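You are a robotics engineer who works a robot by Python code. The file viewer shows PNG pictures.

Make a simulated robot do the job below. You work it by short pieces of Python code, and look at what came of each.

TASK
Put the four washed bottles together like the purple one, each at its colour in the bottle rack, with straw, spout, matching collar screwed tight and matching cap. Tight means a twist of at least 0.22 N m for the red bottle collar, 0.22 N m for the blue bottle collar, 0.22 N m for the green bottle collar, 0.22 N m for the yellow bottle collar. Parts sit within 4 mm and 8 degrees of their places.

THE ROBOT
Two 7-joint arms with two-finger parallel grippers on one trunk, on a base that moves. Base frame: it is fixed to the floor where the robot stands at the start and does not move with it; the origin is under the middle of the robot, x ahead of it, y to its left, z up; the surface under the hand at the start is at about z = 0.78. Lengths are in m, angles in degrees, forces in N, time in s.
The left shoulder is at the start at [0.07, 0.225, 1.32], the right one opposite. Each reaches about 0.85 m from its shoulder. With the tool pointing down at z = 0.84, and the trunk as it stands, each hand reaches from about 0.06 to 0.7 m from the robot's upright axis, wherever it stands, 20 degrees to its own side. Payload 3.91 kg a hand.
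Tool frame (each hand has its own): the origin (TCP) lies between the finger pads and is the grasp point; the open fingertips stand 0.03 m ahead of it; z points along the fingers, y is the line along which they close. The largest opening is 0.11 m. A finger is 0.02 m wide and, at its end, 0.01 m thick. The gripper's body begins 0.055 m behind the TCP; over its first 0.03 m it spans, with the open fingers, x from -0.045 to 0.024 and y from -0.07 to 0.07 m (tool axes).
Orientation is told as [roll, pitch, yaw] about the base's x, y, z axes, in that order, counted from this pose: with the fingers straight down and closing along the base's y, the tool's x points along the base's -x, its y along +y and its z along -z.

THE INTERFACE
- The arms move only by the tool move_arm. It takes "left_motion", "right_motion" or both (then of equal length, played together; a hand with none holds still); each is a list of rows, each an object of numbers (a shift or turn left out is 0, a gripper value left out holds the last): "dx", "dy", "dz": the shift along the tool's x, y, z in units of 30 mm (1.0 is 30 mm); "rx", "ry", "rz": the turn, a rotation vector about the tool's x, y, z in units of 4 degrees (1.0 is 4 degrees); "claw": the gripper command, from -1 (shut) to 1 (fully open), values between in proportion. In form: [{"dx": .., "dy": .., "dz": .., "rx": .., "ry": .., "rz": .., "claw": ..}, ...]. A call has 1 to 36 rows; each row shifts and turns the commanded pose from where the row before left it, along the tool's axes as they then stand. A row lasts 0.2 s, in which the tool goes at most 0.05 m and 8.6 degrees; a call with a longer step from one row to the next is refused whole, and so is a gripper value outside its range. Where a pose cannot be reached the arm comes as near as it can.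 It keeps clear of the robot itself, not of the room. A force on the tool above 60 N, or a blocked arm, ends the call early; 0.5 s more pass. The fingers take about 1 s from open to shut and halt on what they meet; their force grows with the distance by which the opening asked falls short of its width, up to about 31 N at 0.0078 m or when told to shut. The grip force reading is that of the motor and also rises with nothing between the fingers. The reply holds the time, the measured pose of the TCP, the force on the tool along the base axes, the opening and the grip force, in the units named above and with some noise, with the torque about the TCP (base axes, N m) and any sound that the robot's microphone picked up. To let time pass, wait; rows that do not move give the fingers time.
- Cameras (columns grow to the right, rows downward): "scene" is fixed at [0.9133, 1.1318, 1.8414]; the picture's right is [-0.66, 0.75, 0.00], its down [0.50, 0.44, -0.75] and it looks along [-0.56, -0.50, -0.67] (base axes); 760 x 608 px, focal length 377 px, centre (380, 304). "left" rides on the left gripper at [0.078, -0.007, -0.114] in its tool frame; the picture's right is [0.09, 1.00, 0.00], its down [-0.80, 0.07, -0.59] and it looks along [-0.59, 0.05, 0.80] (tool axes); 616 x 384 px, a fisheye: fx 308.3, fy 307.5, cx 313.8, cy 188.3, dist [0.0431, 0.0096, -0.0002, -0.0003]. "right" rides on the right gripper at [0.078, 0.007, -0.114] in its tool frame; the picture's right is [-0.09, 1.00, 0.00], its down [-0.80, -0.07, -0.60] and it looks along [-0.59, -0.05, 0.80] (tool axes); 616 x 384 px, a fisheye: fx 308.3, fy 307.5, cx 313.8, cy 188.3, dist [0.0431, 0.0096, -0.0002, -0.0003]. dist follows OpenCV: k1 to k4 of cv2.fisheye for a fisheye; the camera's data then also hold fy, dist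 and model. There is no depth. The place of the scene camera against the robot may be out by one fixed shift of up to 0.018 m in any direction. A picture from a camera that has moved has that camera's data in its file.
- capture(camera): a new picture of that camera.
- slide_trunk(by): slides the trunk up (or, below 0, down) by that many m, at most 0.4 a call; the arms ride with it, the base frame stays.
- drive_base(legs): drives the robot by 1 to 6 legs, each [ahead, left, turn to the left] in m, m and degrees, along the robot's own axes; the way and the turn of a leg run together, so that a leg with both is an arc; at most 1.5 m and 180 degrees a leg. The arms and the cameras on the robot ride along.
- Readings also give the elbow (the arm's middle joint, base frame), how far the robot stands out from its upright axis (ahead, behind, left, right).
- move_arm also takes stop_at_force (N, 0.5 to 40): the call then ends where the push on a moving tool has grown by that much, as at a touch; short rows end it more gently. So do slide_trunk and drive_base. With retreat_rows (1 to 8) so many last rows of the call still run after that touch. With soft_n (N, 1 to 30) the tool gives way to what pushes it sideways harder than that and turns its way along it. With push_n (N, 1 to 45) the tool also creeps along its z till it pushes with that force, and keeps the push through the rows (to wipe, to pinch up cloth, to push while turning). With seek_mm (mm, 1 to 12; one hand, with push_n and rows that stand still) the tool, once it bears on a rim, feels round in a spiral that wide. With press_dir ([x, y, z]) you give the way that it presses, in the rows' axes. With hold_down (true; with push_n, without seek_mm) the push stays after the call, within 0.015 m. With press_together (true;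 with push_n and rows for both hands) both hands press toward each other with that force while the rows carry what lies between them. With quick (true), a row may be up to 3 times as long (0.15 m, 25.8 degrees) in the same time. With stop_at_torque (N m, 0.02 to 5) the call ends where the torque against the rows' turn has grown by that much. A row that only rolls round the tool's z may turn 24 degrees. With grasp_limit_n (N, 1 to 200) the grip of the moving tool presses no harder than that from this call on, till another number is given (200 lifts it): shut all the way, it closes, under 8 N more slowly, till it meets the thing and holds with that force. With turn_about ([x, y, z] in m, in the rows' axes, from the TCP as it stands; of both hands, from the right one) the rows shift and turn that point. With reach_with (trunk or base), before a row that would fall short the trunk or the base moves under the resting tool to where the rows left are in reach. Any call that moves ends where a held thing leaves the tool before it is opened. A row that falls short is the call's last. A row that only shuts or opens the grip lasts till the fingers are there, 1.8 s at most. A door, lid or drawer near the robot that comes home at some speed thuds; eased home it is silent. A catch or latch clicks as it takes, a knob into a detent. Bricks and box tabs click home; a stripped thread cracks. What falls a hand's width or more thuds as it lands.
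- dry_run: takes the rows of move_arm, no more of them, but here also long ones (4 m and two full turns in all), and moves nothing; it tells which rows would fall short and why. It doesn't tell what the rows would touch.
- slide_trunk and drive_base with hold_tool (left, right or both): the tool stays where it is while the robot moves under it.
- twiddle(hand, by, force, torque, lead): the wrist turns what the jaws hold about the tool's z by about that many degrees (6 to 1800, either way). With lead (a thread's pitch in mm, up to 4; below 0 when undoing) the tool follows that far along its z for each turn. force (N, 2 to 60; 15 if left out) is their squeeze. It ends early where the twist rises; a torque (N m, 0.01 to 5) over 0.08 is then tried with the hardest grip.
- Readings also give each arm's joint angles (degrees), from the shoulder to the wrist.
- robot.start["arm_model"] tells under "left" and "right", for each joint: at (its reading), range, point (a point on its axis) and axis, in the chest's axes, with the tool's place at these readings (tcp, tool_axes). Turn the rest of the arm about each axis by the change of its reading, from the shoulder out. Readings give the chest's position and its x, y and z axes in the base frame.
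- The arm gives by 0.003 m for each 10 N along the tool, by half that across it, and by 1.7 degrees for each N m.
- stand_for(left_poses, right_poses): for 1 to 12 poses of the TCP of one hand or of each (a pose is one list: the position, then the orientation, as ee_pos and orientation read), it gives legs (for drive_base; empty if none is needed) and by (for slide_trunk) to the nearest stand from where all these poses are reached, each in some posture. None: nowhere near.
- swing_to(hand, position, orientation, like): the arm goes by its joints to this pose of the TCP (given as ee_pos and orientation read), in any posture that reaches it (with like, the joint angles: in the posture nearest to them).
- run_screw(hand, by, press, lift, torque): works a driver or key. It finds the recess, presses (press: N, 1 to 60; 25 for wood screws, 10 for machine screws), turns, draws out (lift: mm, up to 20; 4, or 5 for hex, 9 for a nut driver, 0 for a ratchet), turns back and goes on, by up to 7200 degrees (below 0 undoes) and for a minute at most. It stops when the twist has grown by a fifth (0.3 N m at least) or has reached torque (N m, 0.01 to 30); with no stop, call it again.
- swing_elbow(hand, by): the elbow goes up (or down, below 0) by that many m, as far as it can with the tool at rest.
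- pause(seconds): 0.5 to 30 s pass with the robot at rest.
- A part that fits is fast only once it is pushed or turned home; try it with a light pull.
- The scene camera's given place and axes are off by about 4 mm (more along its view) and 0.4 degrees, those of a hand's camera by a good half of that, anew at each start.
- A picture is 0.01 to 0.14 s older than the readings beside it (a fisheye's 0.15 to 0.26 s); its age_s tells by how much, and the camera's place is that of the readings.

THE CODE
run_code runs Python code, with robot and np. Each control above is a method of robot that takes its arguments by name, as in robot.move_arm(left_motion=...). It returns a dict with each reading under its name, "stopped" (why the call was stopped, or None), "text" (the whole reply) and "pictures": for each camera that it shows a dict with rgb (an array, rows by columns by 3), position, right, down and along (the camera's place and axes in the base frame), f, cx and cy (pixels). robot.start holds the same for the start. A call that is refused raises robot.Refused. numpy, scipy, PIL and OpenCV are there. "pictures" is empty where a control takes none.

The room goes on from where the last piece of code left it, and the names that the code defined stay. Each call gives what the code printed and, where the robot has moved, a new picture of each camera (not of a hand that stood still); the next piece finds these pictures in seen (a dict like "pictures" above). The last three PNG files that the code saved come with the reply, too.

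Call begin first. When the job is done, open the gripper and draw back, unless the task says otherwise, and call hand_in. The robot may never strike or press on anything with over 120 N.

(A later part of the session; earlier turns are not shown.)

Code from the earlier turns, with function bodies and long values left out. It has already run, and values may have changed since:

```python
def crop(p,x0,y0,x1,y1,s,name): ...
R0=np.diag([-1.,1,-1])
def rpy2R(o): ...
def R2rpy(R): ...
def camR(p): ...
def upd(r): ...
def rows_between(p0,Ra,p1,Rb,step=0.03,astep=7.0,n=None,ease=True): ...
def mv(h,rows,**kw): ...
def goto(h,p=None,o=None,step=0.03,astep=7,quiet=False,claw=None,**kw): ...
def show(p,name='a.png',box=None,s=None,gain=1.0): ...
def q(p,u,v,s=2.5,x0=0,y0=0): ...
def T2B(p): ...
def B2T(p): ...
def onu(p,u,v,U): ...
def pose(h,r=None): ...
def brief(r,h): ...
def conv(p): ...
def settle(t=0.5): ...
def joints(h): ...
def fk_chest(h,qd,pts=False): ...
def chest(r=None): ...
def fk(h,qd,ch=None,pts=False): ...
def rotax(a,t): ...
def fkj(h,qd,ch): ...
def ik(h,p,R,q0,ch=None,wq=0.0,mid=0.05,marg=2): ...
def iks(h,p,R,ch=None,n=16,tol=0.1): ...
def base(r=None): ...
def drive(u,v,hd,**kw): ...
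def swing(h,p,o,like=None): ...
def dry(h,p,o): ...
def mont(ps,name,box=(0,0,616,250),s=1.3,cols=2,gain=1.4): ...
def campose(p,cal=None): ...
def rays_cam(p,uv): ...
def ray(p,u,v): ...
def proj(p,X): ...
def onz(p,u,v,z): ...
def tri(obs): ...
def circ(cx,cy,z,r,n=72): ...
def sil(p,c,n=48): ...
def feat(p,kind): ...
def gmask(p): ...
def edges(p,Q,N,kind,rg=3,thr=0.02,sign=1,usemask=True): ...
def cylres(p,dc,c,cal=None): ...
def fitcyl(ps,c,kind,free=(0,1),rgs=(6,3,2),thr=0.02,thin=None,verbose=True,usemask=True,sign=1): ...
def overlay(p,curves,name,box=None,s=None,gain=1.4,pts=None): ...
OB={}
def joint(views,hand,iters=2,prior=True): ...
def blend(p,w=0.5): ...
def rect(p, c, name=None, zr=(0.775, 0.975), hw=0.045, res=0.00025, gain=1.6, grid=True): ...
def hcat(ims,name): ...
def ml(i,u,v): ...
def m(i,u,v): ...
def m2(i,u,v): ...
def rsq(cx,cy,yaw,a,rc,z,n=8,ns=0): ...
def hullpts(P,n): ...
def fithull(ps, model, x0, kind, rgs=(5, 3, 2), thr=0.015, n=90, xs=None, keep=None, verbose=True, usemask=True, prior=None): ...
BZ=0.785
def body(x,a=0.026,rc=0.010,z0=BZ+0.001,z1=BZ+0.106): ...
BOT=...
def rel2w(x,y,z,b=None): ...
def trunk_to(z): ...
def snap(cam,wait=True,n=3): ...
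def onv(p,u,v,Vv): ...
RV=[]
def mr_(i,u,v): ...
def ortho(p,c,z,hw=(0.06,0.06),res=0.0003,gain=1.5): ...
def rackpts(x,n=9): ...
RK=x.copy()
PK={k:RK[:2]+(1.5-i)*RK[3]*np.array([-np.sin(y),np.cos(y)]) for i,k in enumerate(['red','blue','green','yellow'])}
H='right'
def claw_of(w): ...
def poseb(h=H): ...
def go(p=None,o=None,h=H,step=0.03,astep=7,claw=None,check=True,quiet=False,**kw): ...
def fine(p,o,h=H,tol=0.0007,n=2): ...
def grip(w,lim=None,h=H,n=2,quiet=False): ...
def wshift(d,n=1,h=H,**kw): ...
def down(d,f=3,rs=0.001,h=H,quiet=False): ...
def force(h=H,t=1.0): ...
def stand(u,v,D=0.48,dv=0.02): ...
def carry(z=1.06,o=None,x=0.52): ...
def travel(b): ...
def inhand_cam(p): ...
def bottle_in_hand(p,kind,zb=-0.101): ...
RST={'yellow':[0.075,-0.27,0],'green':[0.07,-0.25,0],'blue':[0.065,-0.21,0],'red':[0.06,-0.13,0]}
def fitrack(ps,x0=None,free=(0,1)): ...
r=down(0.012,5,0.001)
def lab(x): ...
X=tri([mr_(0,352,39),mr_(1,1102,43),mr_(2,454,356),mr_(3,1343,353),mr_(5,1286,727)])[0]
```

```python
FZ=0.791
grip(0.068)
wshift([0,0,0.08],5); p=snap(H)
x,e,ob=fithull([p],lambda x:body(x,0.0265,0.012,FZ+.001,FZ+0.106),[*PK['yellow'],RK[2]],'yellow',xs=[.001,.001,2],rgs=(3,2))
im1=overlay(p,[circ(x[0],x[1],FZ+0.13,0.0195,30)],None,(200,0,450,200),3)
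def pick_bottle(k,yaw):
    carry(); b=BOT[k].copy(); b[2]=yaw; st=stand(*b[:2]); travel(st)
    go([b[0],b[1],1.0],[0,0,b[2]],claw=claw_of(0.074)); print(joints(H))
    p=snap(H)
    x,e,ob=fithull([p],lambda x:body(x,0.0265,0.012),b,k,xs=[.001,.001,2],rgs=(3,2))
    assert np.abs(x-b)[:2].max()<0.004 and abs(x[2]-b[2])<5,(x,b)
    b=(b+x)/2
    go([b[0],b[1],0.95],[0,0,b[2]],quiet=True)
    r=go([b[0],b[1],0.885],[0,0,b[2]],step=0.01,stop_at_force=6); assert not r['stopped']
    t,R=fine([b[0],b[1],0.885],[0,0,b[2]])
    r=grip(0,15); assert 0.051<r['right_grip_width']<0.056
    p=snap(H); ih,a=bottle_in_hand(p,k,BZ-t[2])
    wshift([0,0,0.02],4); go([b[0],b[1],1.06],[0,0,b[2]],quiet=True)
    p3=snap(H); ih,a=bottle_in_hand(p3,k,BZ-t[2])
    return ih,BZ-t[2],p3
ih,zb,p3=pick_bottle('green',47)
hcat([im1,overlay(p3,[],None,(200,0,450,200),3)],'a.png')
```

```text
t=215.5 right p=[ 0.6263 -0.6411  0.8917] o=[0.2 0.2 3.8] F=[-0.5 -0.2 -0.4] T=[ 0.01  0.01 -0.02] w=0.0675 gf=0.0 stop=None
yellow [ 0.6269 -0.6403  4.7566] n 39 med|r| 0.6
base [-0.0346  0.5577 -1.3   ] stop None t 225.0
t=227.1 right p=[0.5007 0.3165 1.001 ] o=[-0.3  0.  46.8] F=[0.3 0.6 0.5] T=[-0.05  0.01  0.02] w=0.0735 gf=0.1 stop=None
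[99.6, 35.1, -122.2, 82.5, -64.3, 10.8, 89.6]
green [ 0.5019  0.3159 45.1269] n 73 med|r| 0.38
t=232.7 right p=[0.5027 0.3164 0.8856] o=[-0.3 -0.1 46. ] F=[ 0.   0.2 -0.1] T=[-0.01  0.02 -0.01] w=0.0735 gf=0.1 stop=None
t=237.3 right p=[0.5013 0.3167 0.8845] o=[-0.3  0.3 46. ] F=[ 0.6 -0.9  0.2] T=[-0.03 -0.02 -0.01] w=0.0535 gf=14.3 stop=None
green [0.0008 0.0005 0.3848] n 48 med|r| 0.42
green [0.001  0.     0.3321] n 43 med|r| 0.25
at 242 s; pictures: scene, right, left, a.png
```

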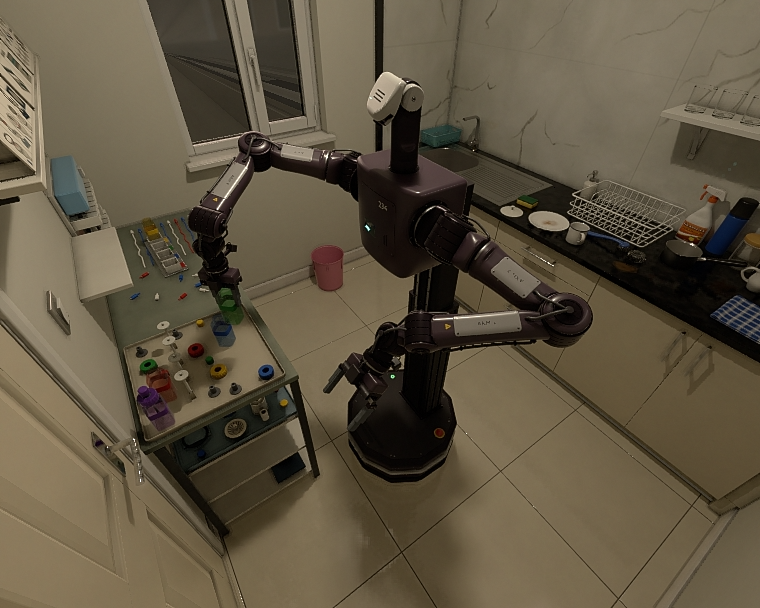

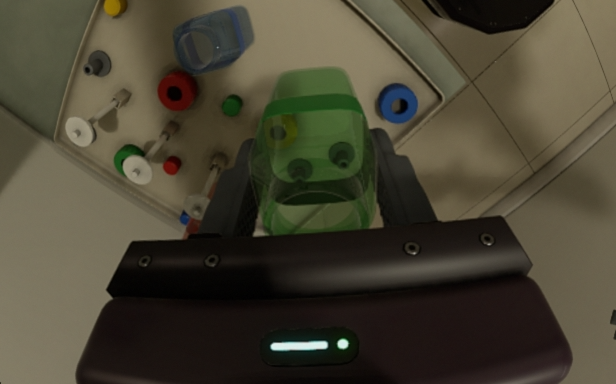

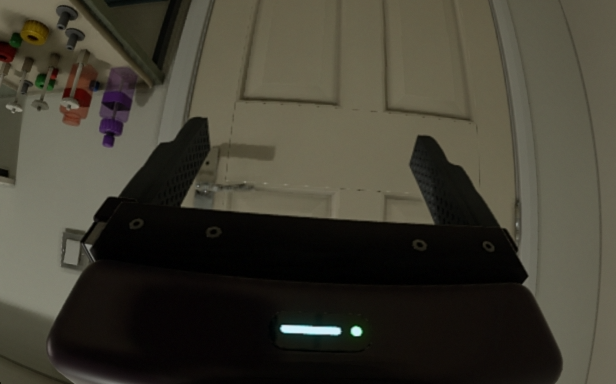

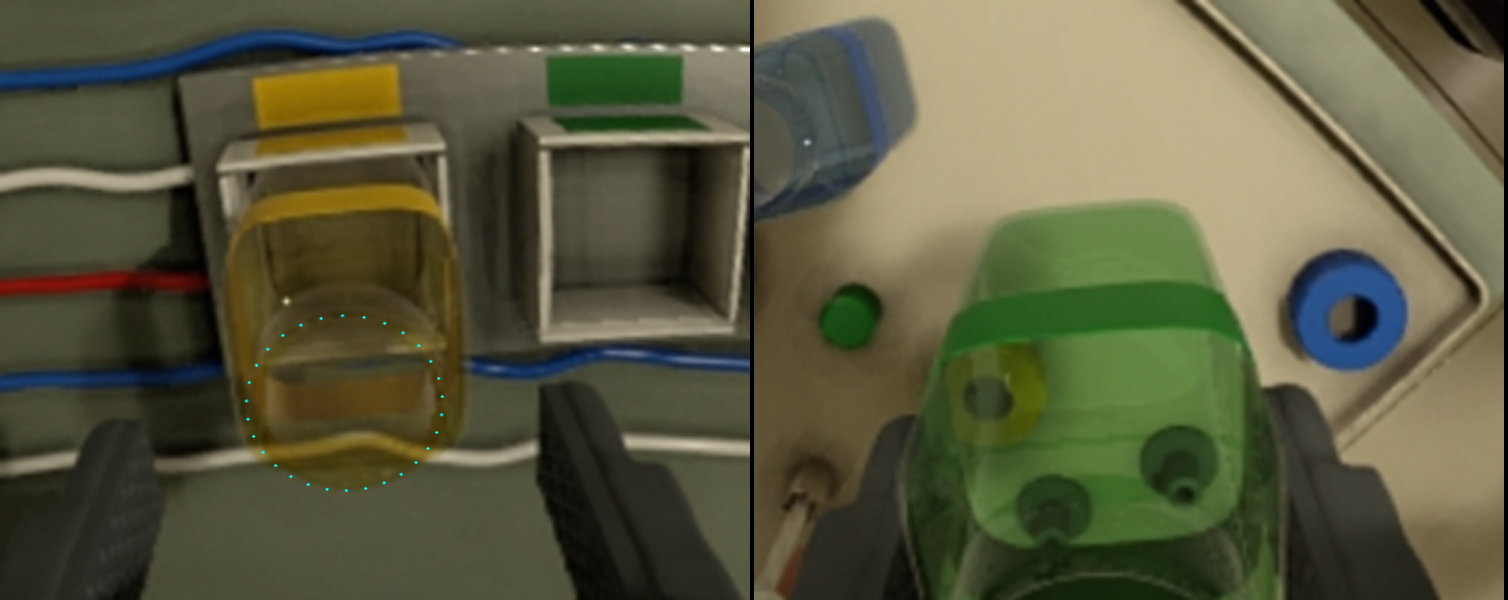

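```python
def place_bottle(k,ih,zb):
    carry(o=[0,0,base()[2]+4.3]); travel(RST[k])
    go([*PK[k],1.055],[0,0,RK[2]],quiet=True); go([*PK[k],0.97],[0,0,RK[2]],quiet=True); r=go([*PK[k],0.94],[0,0,RK[2]],step=0.015,stop_at_force=6); assert not r['stopped']
    fine([*PK[k],0.94],[0,0,RK[2]])
    p=snap(H); x=fitrack([p])
    bc=p['tcp']+p['R']@R0@np.r_[ih[0],0.0003,zb]; d=PK[k]+(x-RK)[:2]-bc[:2]; print('correction',d*1000); assert np.abs(d).max()<0.004
    wshift([*d,0]); settle()
    r=down(p['tcp'][2]+zb-FZ-0.006,4,0.003); f=force(); print(f)
    r=down(0.012,4,0.001); t,R=poseb(); print(force(),t,'bottom',t[2]+zb)
    return abs(t[2]+zb-FZ)<0.003
def release_bottle(k):
    grip(0.068); wshift([0,0,0.08],5); p=snap(H)
    x,e,ob=fithull([p],lambda x:body(x,0.0265,0.012,FZ+.001,FZ+0.106),[*PK[k],RK[2]],k,xs=[.001,.001,2],rgs=(3,2))
    return overlay(p,[circ(x[0],x[1],FZ+0.13,0.0195,30)],None,(160,0,460,200),2.5)
ok=place_bottle('green',ih,zb); print(ok)
if ok:
    im1=release_bottle('green')
    ih,zb,p3=pick_bottle('blue',52)
    hcat([im1,overlay(p3,[],None,(160,0,460,200),2.5)],'a.png')
```

```text
base [ 0.0642 -0.2378 -0.3   ] stop None t 249.4
t=255.0 right p=[ 0.6194 -0.5514  0.9389] o=[-0.1  0.1  4.1] F=[-0.3 -0.4 -1.2] T=[-0.04 -0.01  0.01] w=0.0537 gf=14.6 stop=None
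rack shift mm [-0.5179 -0.1826] med 0.2 130
correction [0.2934 0.0012]
t=262.4 right p=[ 0.6182 -0.5507  0.8972] o=[-0.4 -0.4  4.5] F=[ 3.1 -0.4  0.7] T=[ 0.04 -0.23 -0.06] w=0.0537 gf=14.7 stop=None
[ 2.9133 -0.1396  0.43  ]
t=265.7 right p=[ 0.6195 -0.5508  0.8913] o=[-0.4 -0.3  4.4] F=[1.6 0.5 0.3] T=[ 0.01 -0.07 -0.04] w=0.0537 gf=15.1 stop=stopped in row 9 (right hand): the force on the tool changed by as much as was asked; the commanded pose now lies on the row's line, as far along as the tool got
[ 3.0429 -0.5297 -0.99  ] [ 0.6192 -0.5509  0.891 ] bottom 0.7917802119112952
True
t=268.4 right p=[ 0.618  -0.549   0.8911] o=[0.  0.  4.4] F=[-0.2 -0.6  0.3] T=[0.02 0.01 0.01] w=0.0679 gf=0.0 stop=None
green [ 0.6205 -0.5509  3.8906] n 39 med|r| 0.35
base [-0.0146  0.4543 -0.1   ] stop None t 277.1
t=279.2 right p=[0.5429 0.2182 1.0009] o=[ 0.   0.  52.1] F=[-0.3 -0.5 -0.1] T=[ 0.   -0.02 -0.01] w=0.0734 gf=0.0 stop=None
[97.9, 34.0, -121.1, 79.1, -64.7, 11.3, 83.7]
blue [ 0.5413  0.219  50.8122] n 73 med|r| 0.38
t=285.6 right p=[0.5412 0.2185 0.8859] o=[-0.5 -0.1 51.1] F=[-1.2 -0.3  0. ] T=[ 0.    0.03 -0.02] w=0.0734 gf=0.1 stop=None
t=289.8 right p=[0.5406 0.219  0.8858] o=[-0.2  0.  51.5] F=[1.5 0.1 1.8] T=[ 0.06 -0.06  0.  ] w=0.0534 gf=15.3 stop=None
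blue [-0.0002  0.0008  1.0689] n 50 med|r| 0.32
blue [-0.0001  0.0003  0.7459] n 46 med|r| 0.29
at 295 s; pictures: scene, right, left, a.png
```

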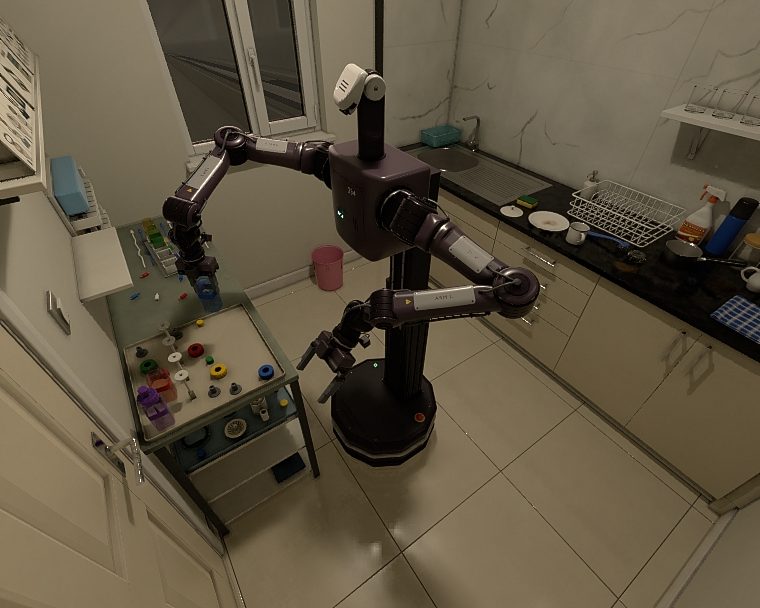

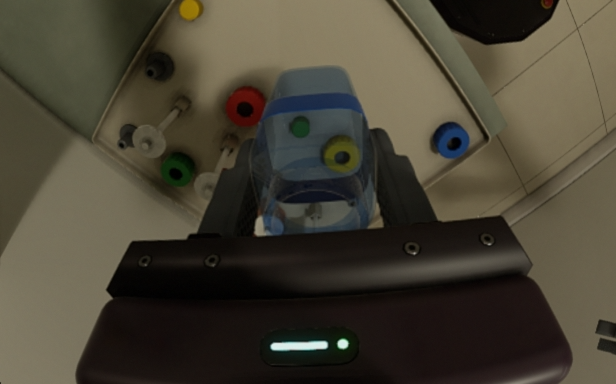

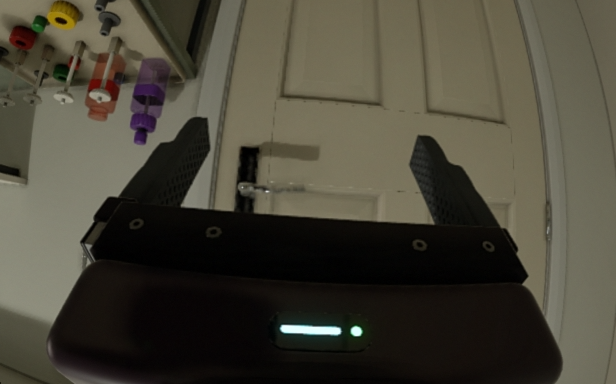

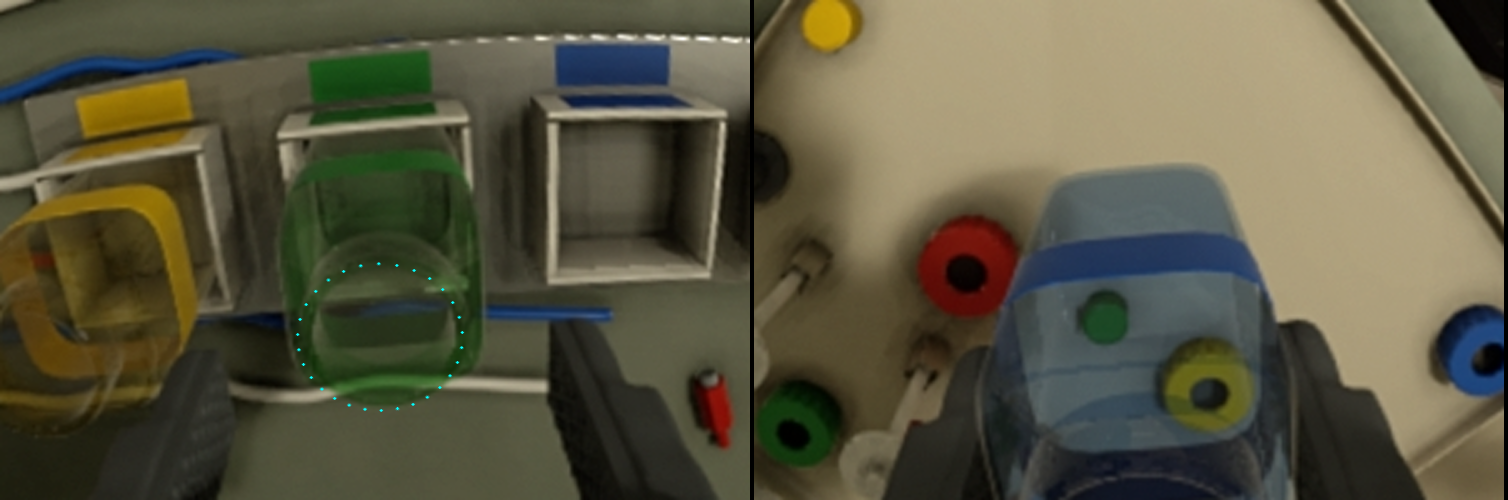

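```python
ih[0]-=0.001
ok=place_bottle('blue',ih,zb); print(ok)
if ok:
    im1=release_bottle('blue')
    carry(); b=BOT['red']; st=stand(*b[:2]); print(st); travel(st)
    r=go([b[0],b[1],1.02],[0,0,b[2]],claw=claw_of(0.068)); print(joints(H),B2T(r['right_elbow']))
    p=snap(H)
    x,e,ob=fithull([p],lambda x:body(x,0.0265,0.012),b,'red',xs=[.001,.001,2],rgs=(3,2))
    hcat([im1,overlay(p,[rsq(*x,0.0265,0.012,z,ns=40) for z in (BZ,0.867)],None,(160,0,460,200),2.5)],'a.png')
```

```text
base [ 0.0678 -0.2183  0.3   ] stop None t 301.4
t=306.2 right p=[ 0.6103 -0.4626  0.9416] o=[0.2 0.  4.5] F=[-0.3  0.3 -0.2] T=[ 0.03 -0.   -0.03] w=0.0534 gf=15.2 stop=None
rack shift mm [-0.0382  0.9063] med 0.11 117
correction [0.6644 0.3826]
t=312.7 right p=[ 0.6128 -0.4604  0.8955] o=[-0.1  0.   4.5] F=[ 1.1 -0.7  0.2] T=[-0.08 -0.   -0.03] w=0.0534 gf=15.3 stop=None
[ 0.1816 -0.7586 -0.95  ]
t=315.6 right p=[ 0.6129 -0.4618  0.8925] o=[-0.1  0.   4.5] F=[ 0.6 -0.5 -0.4] T=[-0.07 -0.04 -0.03] w=0.0534 gf=14.8 stop=stopped in row 7 (right hand): the force on the tool changed by as much as was asked; the commanded pose now lies on the row's line, as far along as the tool got
[ 0.4433 -0.6512 -0.79  ] [ 0.6129 -0.4617  0.8926] bottom 0.7939806538420284
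True
t=318.2 right p=[ 0.6131 -0.4614  0.8921] o=[-0.1  0.   4.5] F=[ 0.7 -0.6  0. ] T=[0. 0. 0.] w=0.0676 gf=0.0 stop=None
blue [ 0.6135 -0.4617  4.5649] n 44 med|r| 0.3
[ 0.075   0.4607 50.    ]
base [ 0.0802  0.4507 50.2   ] stop None t 328.7
t=333.4 right p=[0.7726 0.3517 1.021 ] o=[  0.2   0.  -11.9] F=[ 0.2 -0.3 -0.2] T=[ 0.02 -0.03 -0.01] w=0.0676 gf=0.1 stop=None
[103.7, 89.2, -117.4, 79.2, -76.2, 2.9, 142.4] [0.5407 0.1891 1.3509]
red [ 0.7745  0.3503 -8.7124] n 69 med|r| 0.48
at 334 s; pictures: scene, right, left, a.png
```

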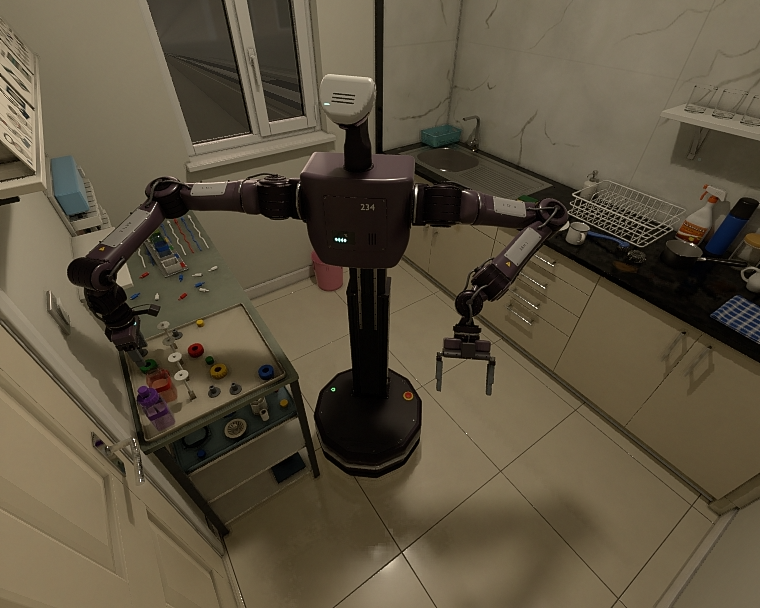

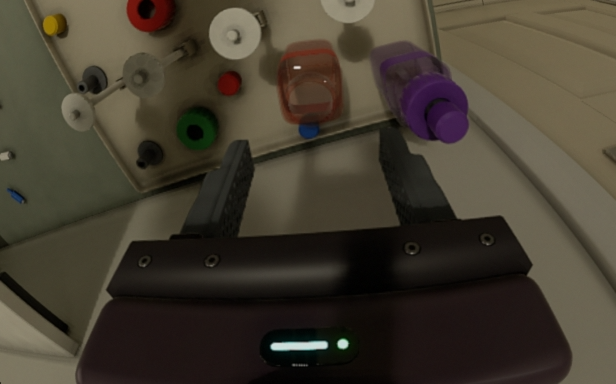

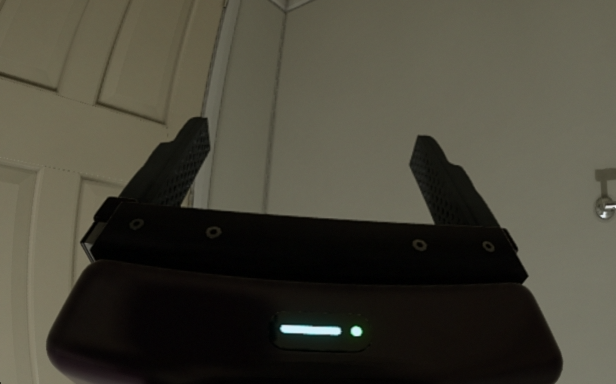

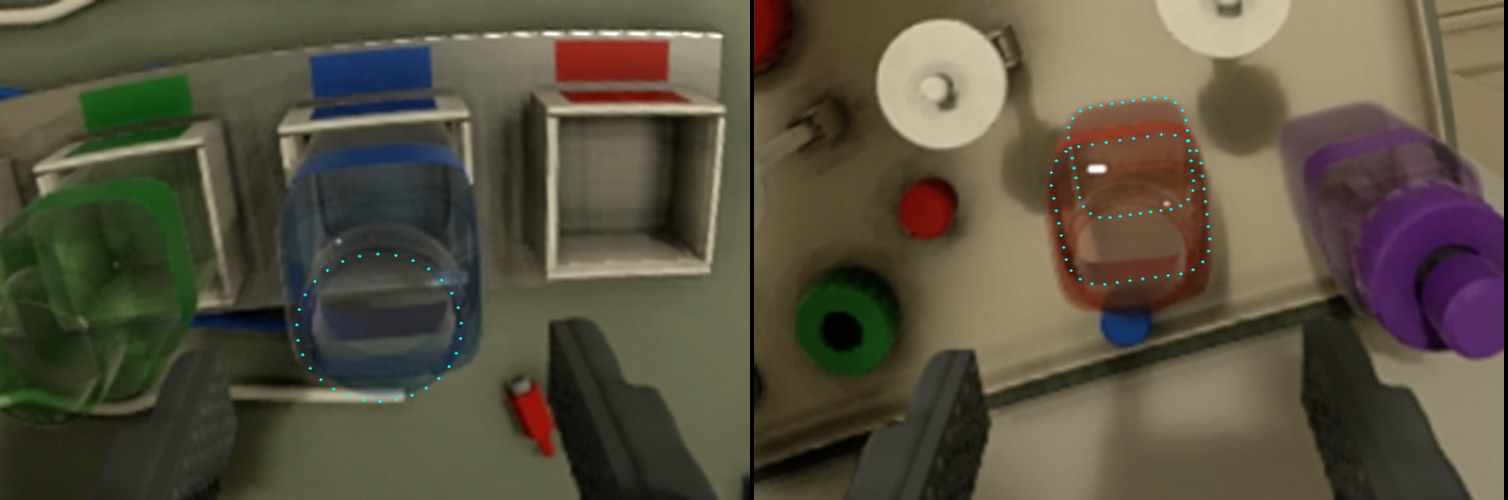

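```python
b=np.array([0.7741,0.350,-10.])
fine([b[0],b[1],1.02],[0,0,b[2]],n=1); print(joints(H))
r=upd(robot.slide_trunk(by=-0.06)); t,R=poseb(); print(t,R2rpy(R))
r=go([b[0],b[1],0.895],[0,0,b[2]],step=0.01,stop_at_force=5); assert not r['stopped']
t,R=fine([b[0],b[1],0.895],[0,0,b[2]]); print(t,joints(H))
r=grip(0,15); assert 0.051<r['right_grip_width']<0.056
zb=BZ-t[2]
p=snap(H); ih,a=bottle_in_hand(p,'red',zb)
wshift([0,0,0.03],4); go([b[0],b[1],0.98],[0,0,b[2]]); r=upd(robot.slide_trunk(by=0.09)); print(poseb()[0],joints(H))
p3=snap(H); ih,a=bottle_in_hand(p3,'red',zb)
hcat([overlay(p,[],None,(130,0,530,240),1.9),overlay(p3,[],None,(130,0,530,240),1.9)],'a.png')
```

```text
[103.3, 88.7, -117.5, 78.2, -76.2, 3.0, 140.1]
[0.7748 0.3479 0.9598] [ -0.1492   0.0437 -10.0569]
t=341.0 right p=[0.7741 0.3504 0.8936] o=[ -0.2   0.1 -10.1] F=[0.3 0.8 0.4] T=[ 0.03 -0.03  0.02] w=0.0676 gf=0.0 stop=None
[0.7742 0.3504 0.8948] [97.3, 83.7, -126.0, 75.0, -62.2, 8.0, 142.9]
t=345.3 right p=[0.7744 0.3514 0.8956] o=[-0.2  0.  -9.7] F=[-0.6  0.4  0.7] T=[-0.03  0.   -0.03] w=0.0537 gf=14.2 stop=None
red [ 0.0009  0.001  -0.1309] n 44 med|r| 0.41
t=348.6 right p=[0.7746 0.3518 0.9802] o=[  0.2  -0.2 -10.2] F=[-0.5  0.6 -0.7] T=[-0.02  0.    0.01] w=0.0537 gf=14.6 stop=None
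[0.7743 0.3509 1.0696] [101.8, 89.9, -110.7, 79.3, -80.9, 1.7, 140.0]
red [ 0.0014 -0.0005  1.0284] n 45 med|r| 0.37
at 351 s; pictures: scene, right, left, a.png
```

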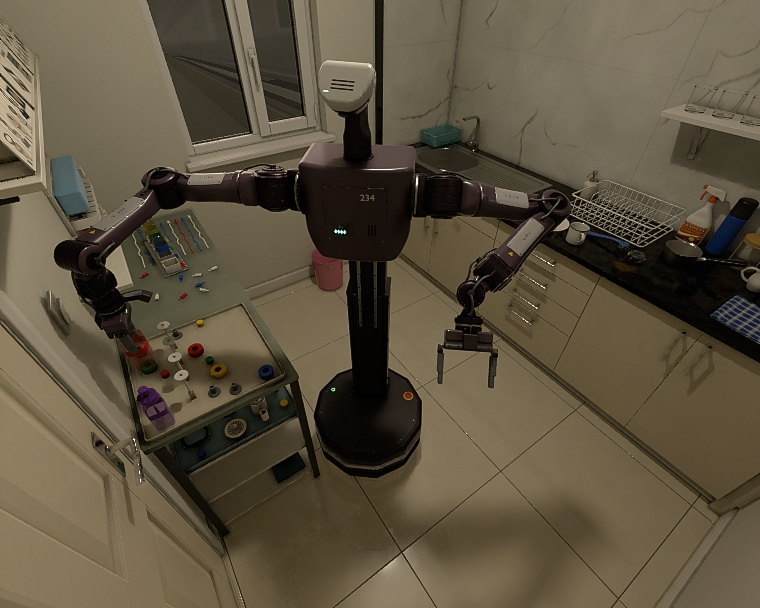

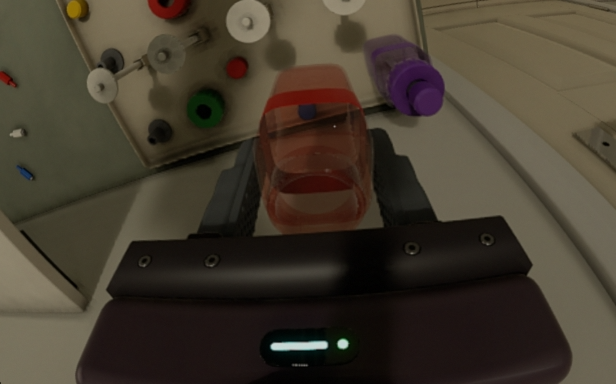

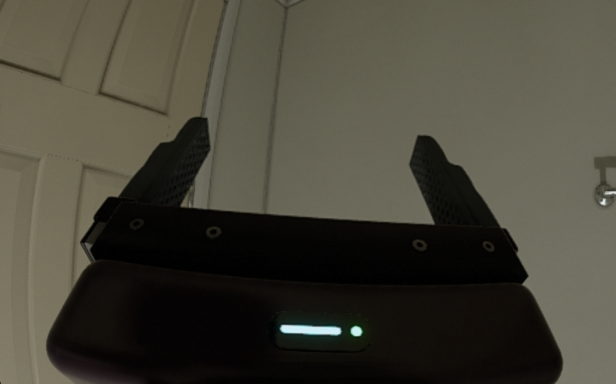

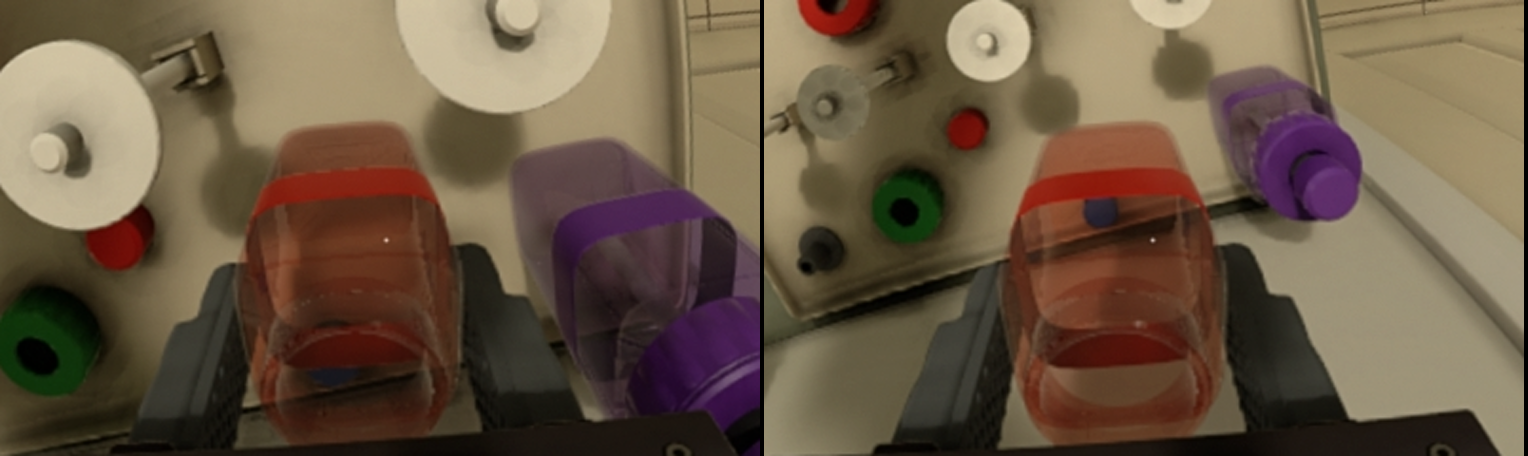

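```python
def place_bottle(k,ih,zb):
    zc=0.96-zb; zh=0.839-zb
    carry(z=zc,o=[0,0,base()[2]+4.3]); print(joints(H)); travel(RST[k])
    go([*PK[k],zc-0.005],[0,0,RK[2]],quiet=True); go([*PK[k],zh+0.03],[0,0,RK[2]],quiet=True); r=go([*PK[k],zh],[0,0,RK[2]],step=0.015,stop_at_force=6); assert not r['stopped']
    fine([*PK[k],zh],[0,0,RK[2]])
    p=snap(H); x=fitrack([p])
    bc=p['tcp']+p['R']@R0@np.r_[ih[0],0.0003,zb]; d=PK[k]+(x-RK)[:2]-bc[:2]; print('correction',d*1000); assert np.abs(d).max()<0.004
    wshift([*d,0]); settle()
    r=down(p['tcp'][2]+zb-FZ-0.006,4,0.003); f=force(); print(f)
    r=down(0.012,4,0.001); t,R=poseb(); print(force(),t,'bottom',t[2]+zb)
    return abs(t[2]+zb-FZ)<0.0035
drive(-0.08,0.45,50)
ih[0]=0.0002
ok=place_bottle('red',ih,zb); print(ok)
if ok:
    im1=release_bottle('red')
    go([0.56,-0.50,1.03],[0,-15,4]); p=snap(H); show(p,'a.png',(0,0,616,250),2.5,1.4)
```

```text
base [-0.0854  0.4531 50.2   ] stop None t 353.2
[100.9, 41.9, -115.2, 90.5, -71.8, 8.0, 133.9]
base [ 0.0572 -0.1416 -0.2   ] stop None t 364.0
t=370.1 right p=[ 0.6045 -0.3719  0.9496] o=[0.  0.1 4.3] F=[-0.3 -0.1 -1. ] T=[0.02 0.   0.03] w=0.0537 gf=13.9 stop=None
rack shift mm [0.2194 0.5282] med 0.2 103
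correction [-1.458   1.0088]
t=377.5 right p=[ 0.6066 -0.3713  0.9059] o=[-0.2 -0.2  4.3] F=[ 1.1  0.4 -1. ] T=[ 0.03 -0.08  0.  ] w=0.0537 gf=14.5 stop=None
[ 0.2396  0.1947 -0.83  ]
t=380.9 right p=[ 0.6054 -0.3717  0.9008] o=[-0.2 -0.2  4.3] F=[ 0.4  0.  -0.1] T=[ 0.02 -0.07  0.04] w=0.0537 gf=14.0 stop=stopped in row 9 (right hand): the force on the tool changed by as much as was asked; the commanded pose now lies on the row's line, as far along as the tool got
[ 0.0826 -0.041  -0.54  ] [ 0.605  -0.3715  0.9008] bottom 0.7910141972515028
True
t=383.5 right p=[ 0.6051 -0.3721  0.9003] o=[-0.2 -0.2  4.3] F=[-0.3  0.3  0.1] T=[0.   0.   0.01] w=0.0678 gf=0.0 stop=None
red [ 0.6071 -0.3714  7.8192] n 36 med|r| 0.64
t=387.7 right p=[ 0.5616 -0.5005  1.0303] o=[  0.3 -14.9   4.3] F=[ 0.7  0.2 -0.4] T=[-0.04 -0.01  0.01] w=0.0678 gf=0.2 stop=None
at 388 s; pictures: scene, right, left, a.png
```

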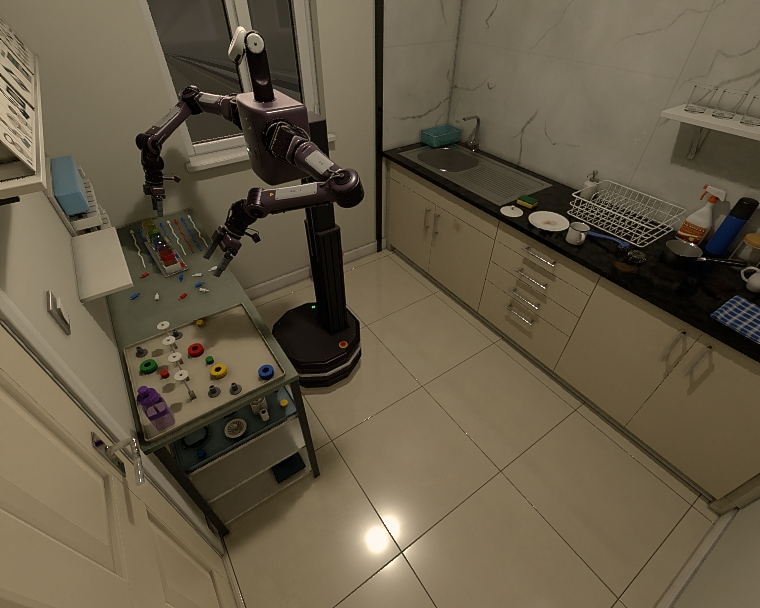

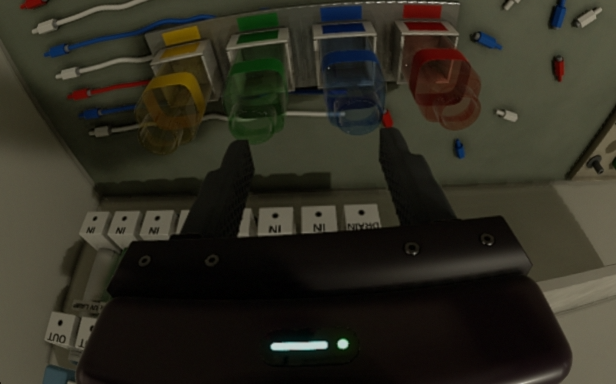

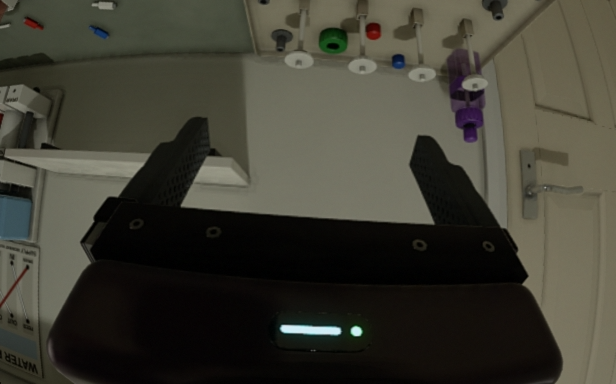

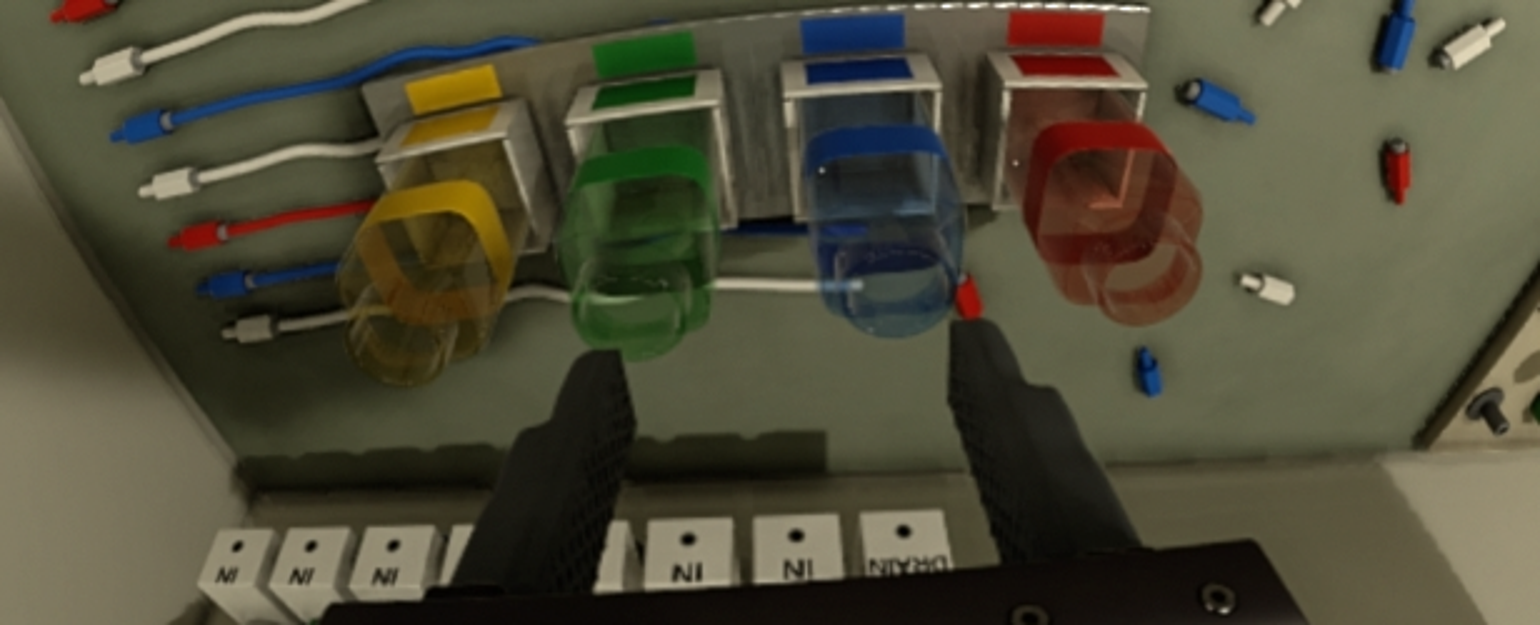

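```python
def stand(u,v,D=0.49,dv=0.02):
    for h in (0,10,20,30,40,50):
        c,s=np.cos(np.radians(h)),np.sin(np.radians(h))
        b=np.array([u-D-(0.07*c+0.225*s),v+dv-(0.07*s-0.225*c),h])
        if b[0]<=0.078: return b
    b[0]=0.075; return b
print(chest()[0])
carry(z=1.08)
c=OB['st0']; st=stand(c[0],c[1]); print(st); travel(st)
go([c[0],c[1],0.99],[0,0,10],claw=claw_of(0.06)); print(joints(H))
p=snap(H); c1,_=fitcyl([p],c,'white',rgs=(4,2))
go([c1[0],c1[1],0.955],[0,0,10],step=0.015)
p2=snap(H); c2,_=fitcyl([p2],c1,'white',rgs=(4,2))
c3,_=fitcyl([p,p2],c2,'white',free=(0,1,3,4),thin=0.003,rgs=(2,2))
hcat([overlay(q_,[circ(c_[0],c_[1],0.902,0.0193,30),circ(c_[0],c_[1],0.910,0.004,12)],None,(220,0,420,200),3.5,gain=1.1) for q_,c_ in((p,c1),(p2,c2))],'a.png')
```

```text
[ 0.0603 -0.1427  1.3826]
[ 0.0759  0.347  20.    ]
base [ 0.0784  0.3534 19.9   ] stop None t 395.5
t=398.7 right p=[0.7072 0.1387 0.9905] o=[0.1 0.2 9.9] F=[-0.7 -0.2  0.5] T=[0.02 0.01 0.03] w=0.0594 gf=0.0 stop=None
[92.4, 54.2, -119.7, 73.2, -63.5, 9.2, 120.9]
white [0.7081 0.1398 0.9    0.902  0.0193] n 48 med|r| 0.11
t=400.9 right p=[0.7085 0.14   0.9555] o=[-0.3  0.  10.1] F=[-0.1 -0.1 -1. ] T=[-0.02 -0.01 -0.02] w=0.0594 gf=0.1 stop=None
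white [0.7088 0.1402 0.9    0.902  0.0193] n 48 med|r| 0.2
white [0.7052 0.1397 0.9067 0.9097 0.0184] n 96 med|r| 0.21
at 401 s; pictures: scene, right, left, a.png
```

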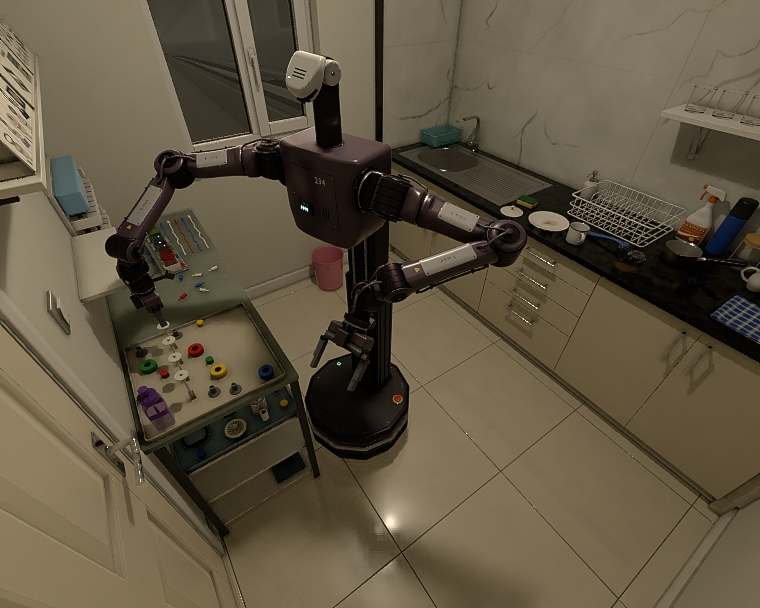

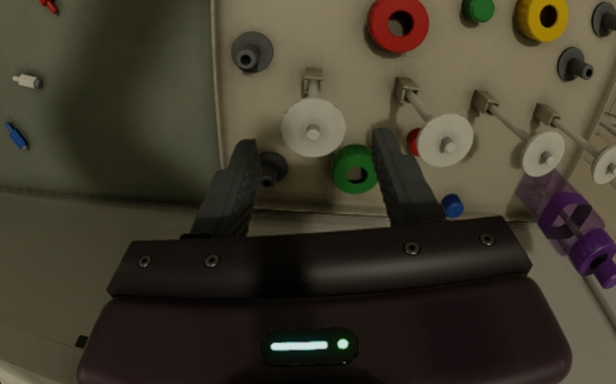

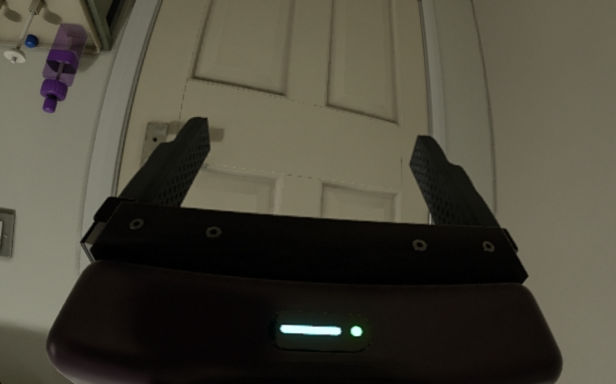

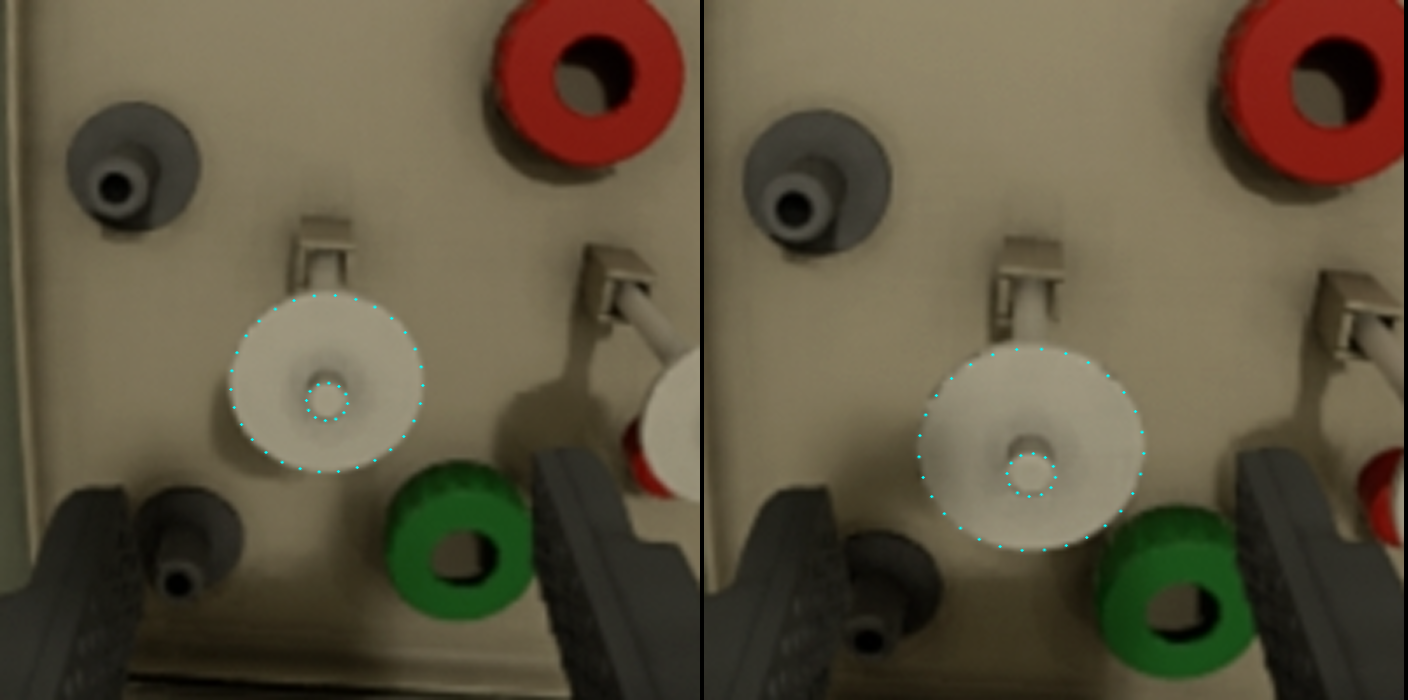

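```python
c=(c1+c2)/2
grip(0.018)
t,R=fine([c[0],c[1],0.945],[0,0,10]); print(t)
r=down(0.018,2.5,0.001); t,R=poseb(); print(t,force())
p=snap(H); overlay(p,[circ(c[0],c[1],0.902,0.0193,30),circ(c[0],c[1],0.910,0.004,12)],'a.png',(240,70,390,220),6,gain=1.2)
```

```text
t=404.3 right p=[0.709  0.1407 0.9555] o=[-0.3 -0.1 10.1] F=[-0.   0.1 -0.7] T=[ 0.01  0.01 -0.03] w=0.0224 gf=0.2 stop=None
[0.7099 0.1401 0.944 ]
t=411.4 right p=[0.709  0.1406 0.9324] o=[ 0.2  0.  10.1] F=[-0.   0.2  0.1] T=[-0.    0.01  0.03] w=0.0187 gf=0.1 stop=stopped in row 16 (right hand): the force on the tool changed by as much as was asked; the commanded pose now lies on the row's line, as far along as the tool got
[0.709  0.1405 0.9325] [ 0.0296 -0.1576  0.31  ]
at 414 s; pictures: scene, right, a.png
```

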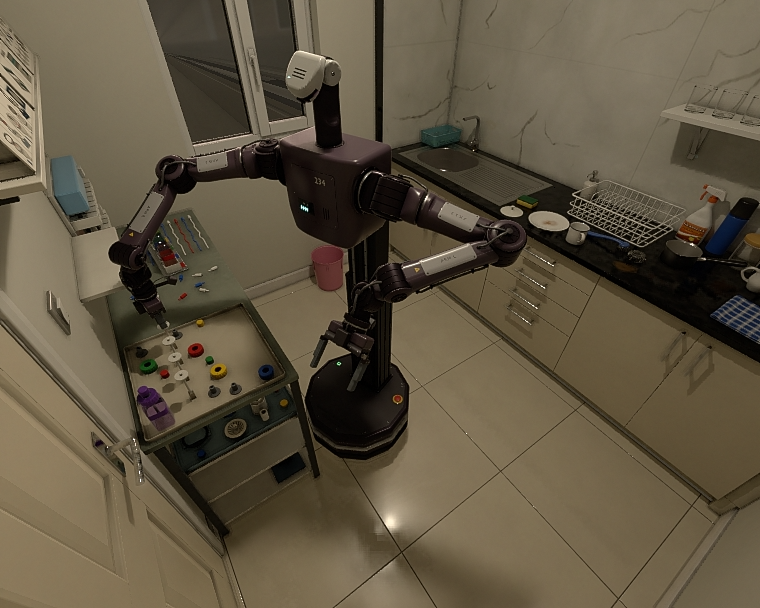

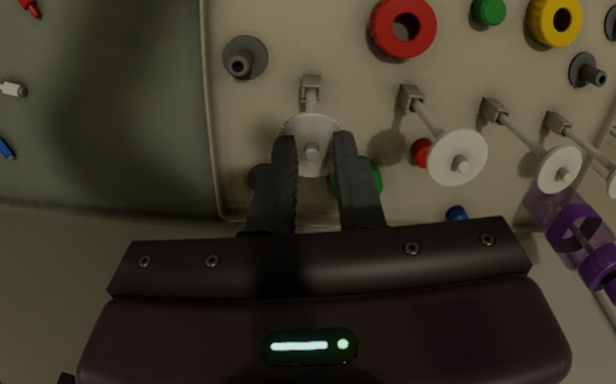

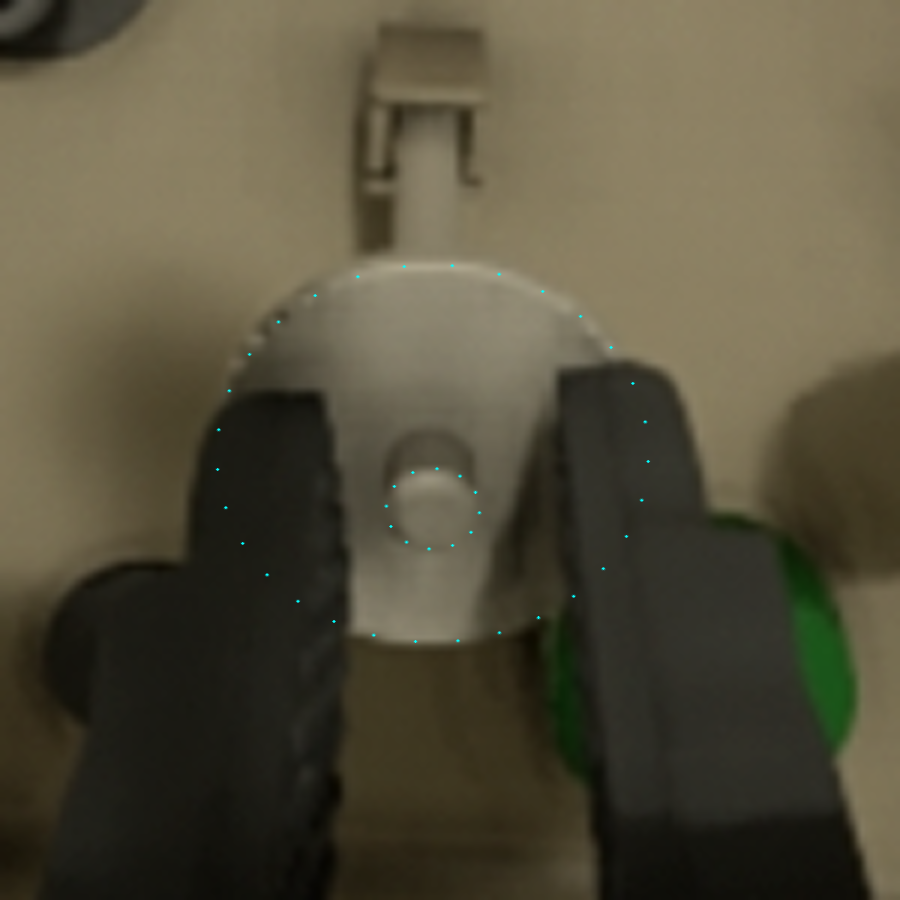

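```python
a=inhand_cam(p)
L=onz(*q(a,325,393,6,240,70),-0.03);Rr=onz(*q(a,557,372,6,240,70),-0.03); N=onz(*q(a,432,510,6,240,70),-0.022)
print(L,Rr,N,p['w'])
cd,_=fitcyl([a],[0,0,-0.0325,-0.030,0.0193],'white',rgs=(3,2))
```

```text
[-0.0088 -0.0093 -0.03  ] [-0.009  0.011 -0.03 ] [-0.0008 -0.0006 -0.022 ] 0.0187
white [-0.0005 -0.0007 -0.0325 -0.03    0.0193] n 16 med|r| 0.27
at 414 s; pictures: none, as the robot has not moved
```

```python
HC=np.array([0.0005,0.0008])
def hshift(d,n=1,**kw):
    # shift given in the hand frame with z up
    t=R0@np.array(d,float)/0.03/n
    return mv(H,[dict(dx=float(t[0]),dy=float(t[1]),dz=float(t[2])) for i in range(n)],**kw)
hshift([-0.001,-0.0014,0.0003]); settle()
r=grip(0,15); print(force())
r=wshift([0,0,0.04],14,stop_at_force=5); brief(r,H); print(force())
p=snap(H); a=inhand_cam(p); cd,_=fitcyl([a],[0,0,-0.0325,-0.030,0.0193],'white',rgs=(3,2))
overlay(a,[circ(cd[0],cd[1],-0.03,0.0193,30),np.array([[cd[0],cd[1],z] for z in np.arange(-0.146,-0.03,0.01)])],'a.png',(240,50,390,200),6,gain=1.2)
```

```text
t=416.2 right p=[0.7074 0.1377 0.9332] o=[ 0.  -0.2 10.1] F=[-0.3 -0.2  0.1] T=[ 0.01  0.01 -0.02] w=0.0067 gf=14.9 stop=None
[-0.2689 -0.1196  0.02  ]
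t=420.4 right p=[0.7089 0.1392 0.9724] o=[-0.  -0.3 10.1] F=[0.3 1.2 0.9] T=[ 0.01 -0.02 -0.01] w=0.0067 gf=15.1 stop=None
[-0.0951  0.1719 -0.09  ]
white [ 0.0004  0.001  -0.0325 -0.03    0.0193] n 17 med|r| 0.25
at 422 s; pictures: scene, right, a.png
```

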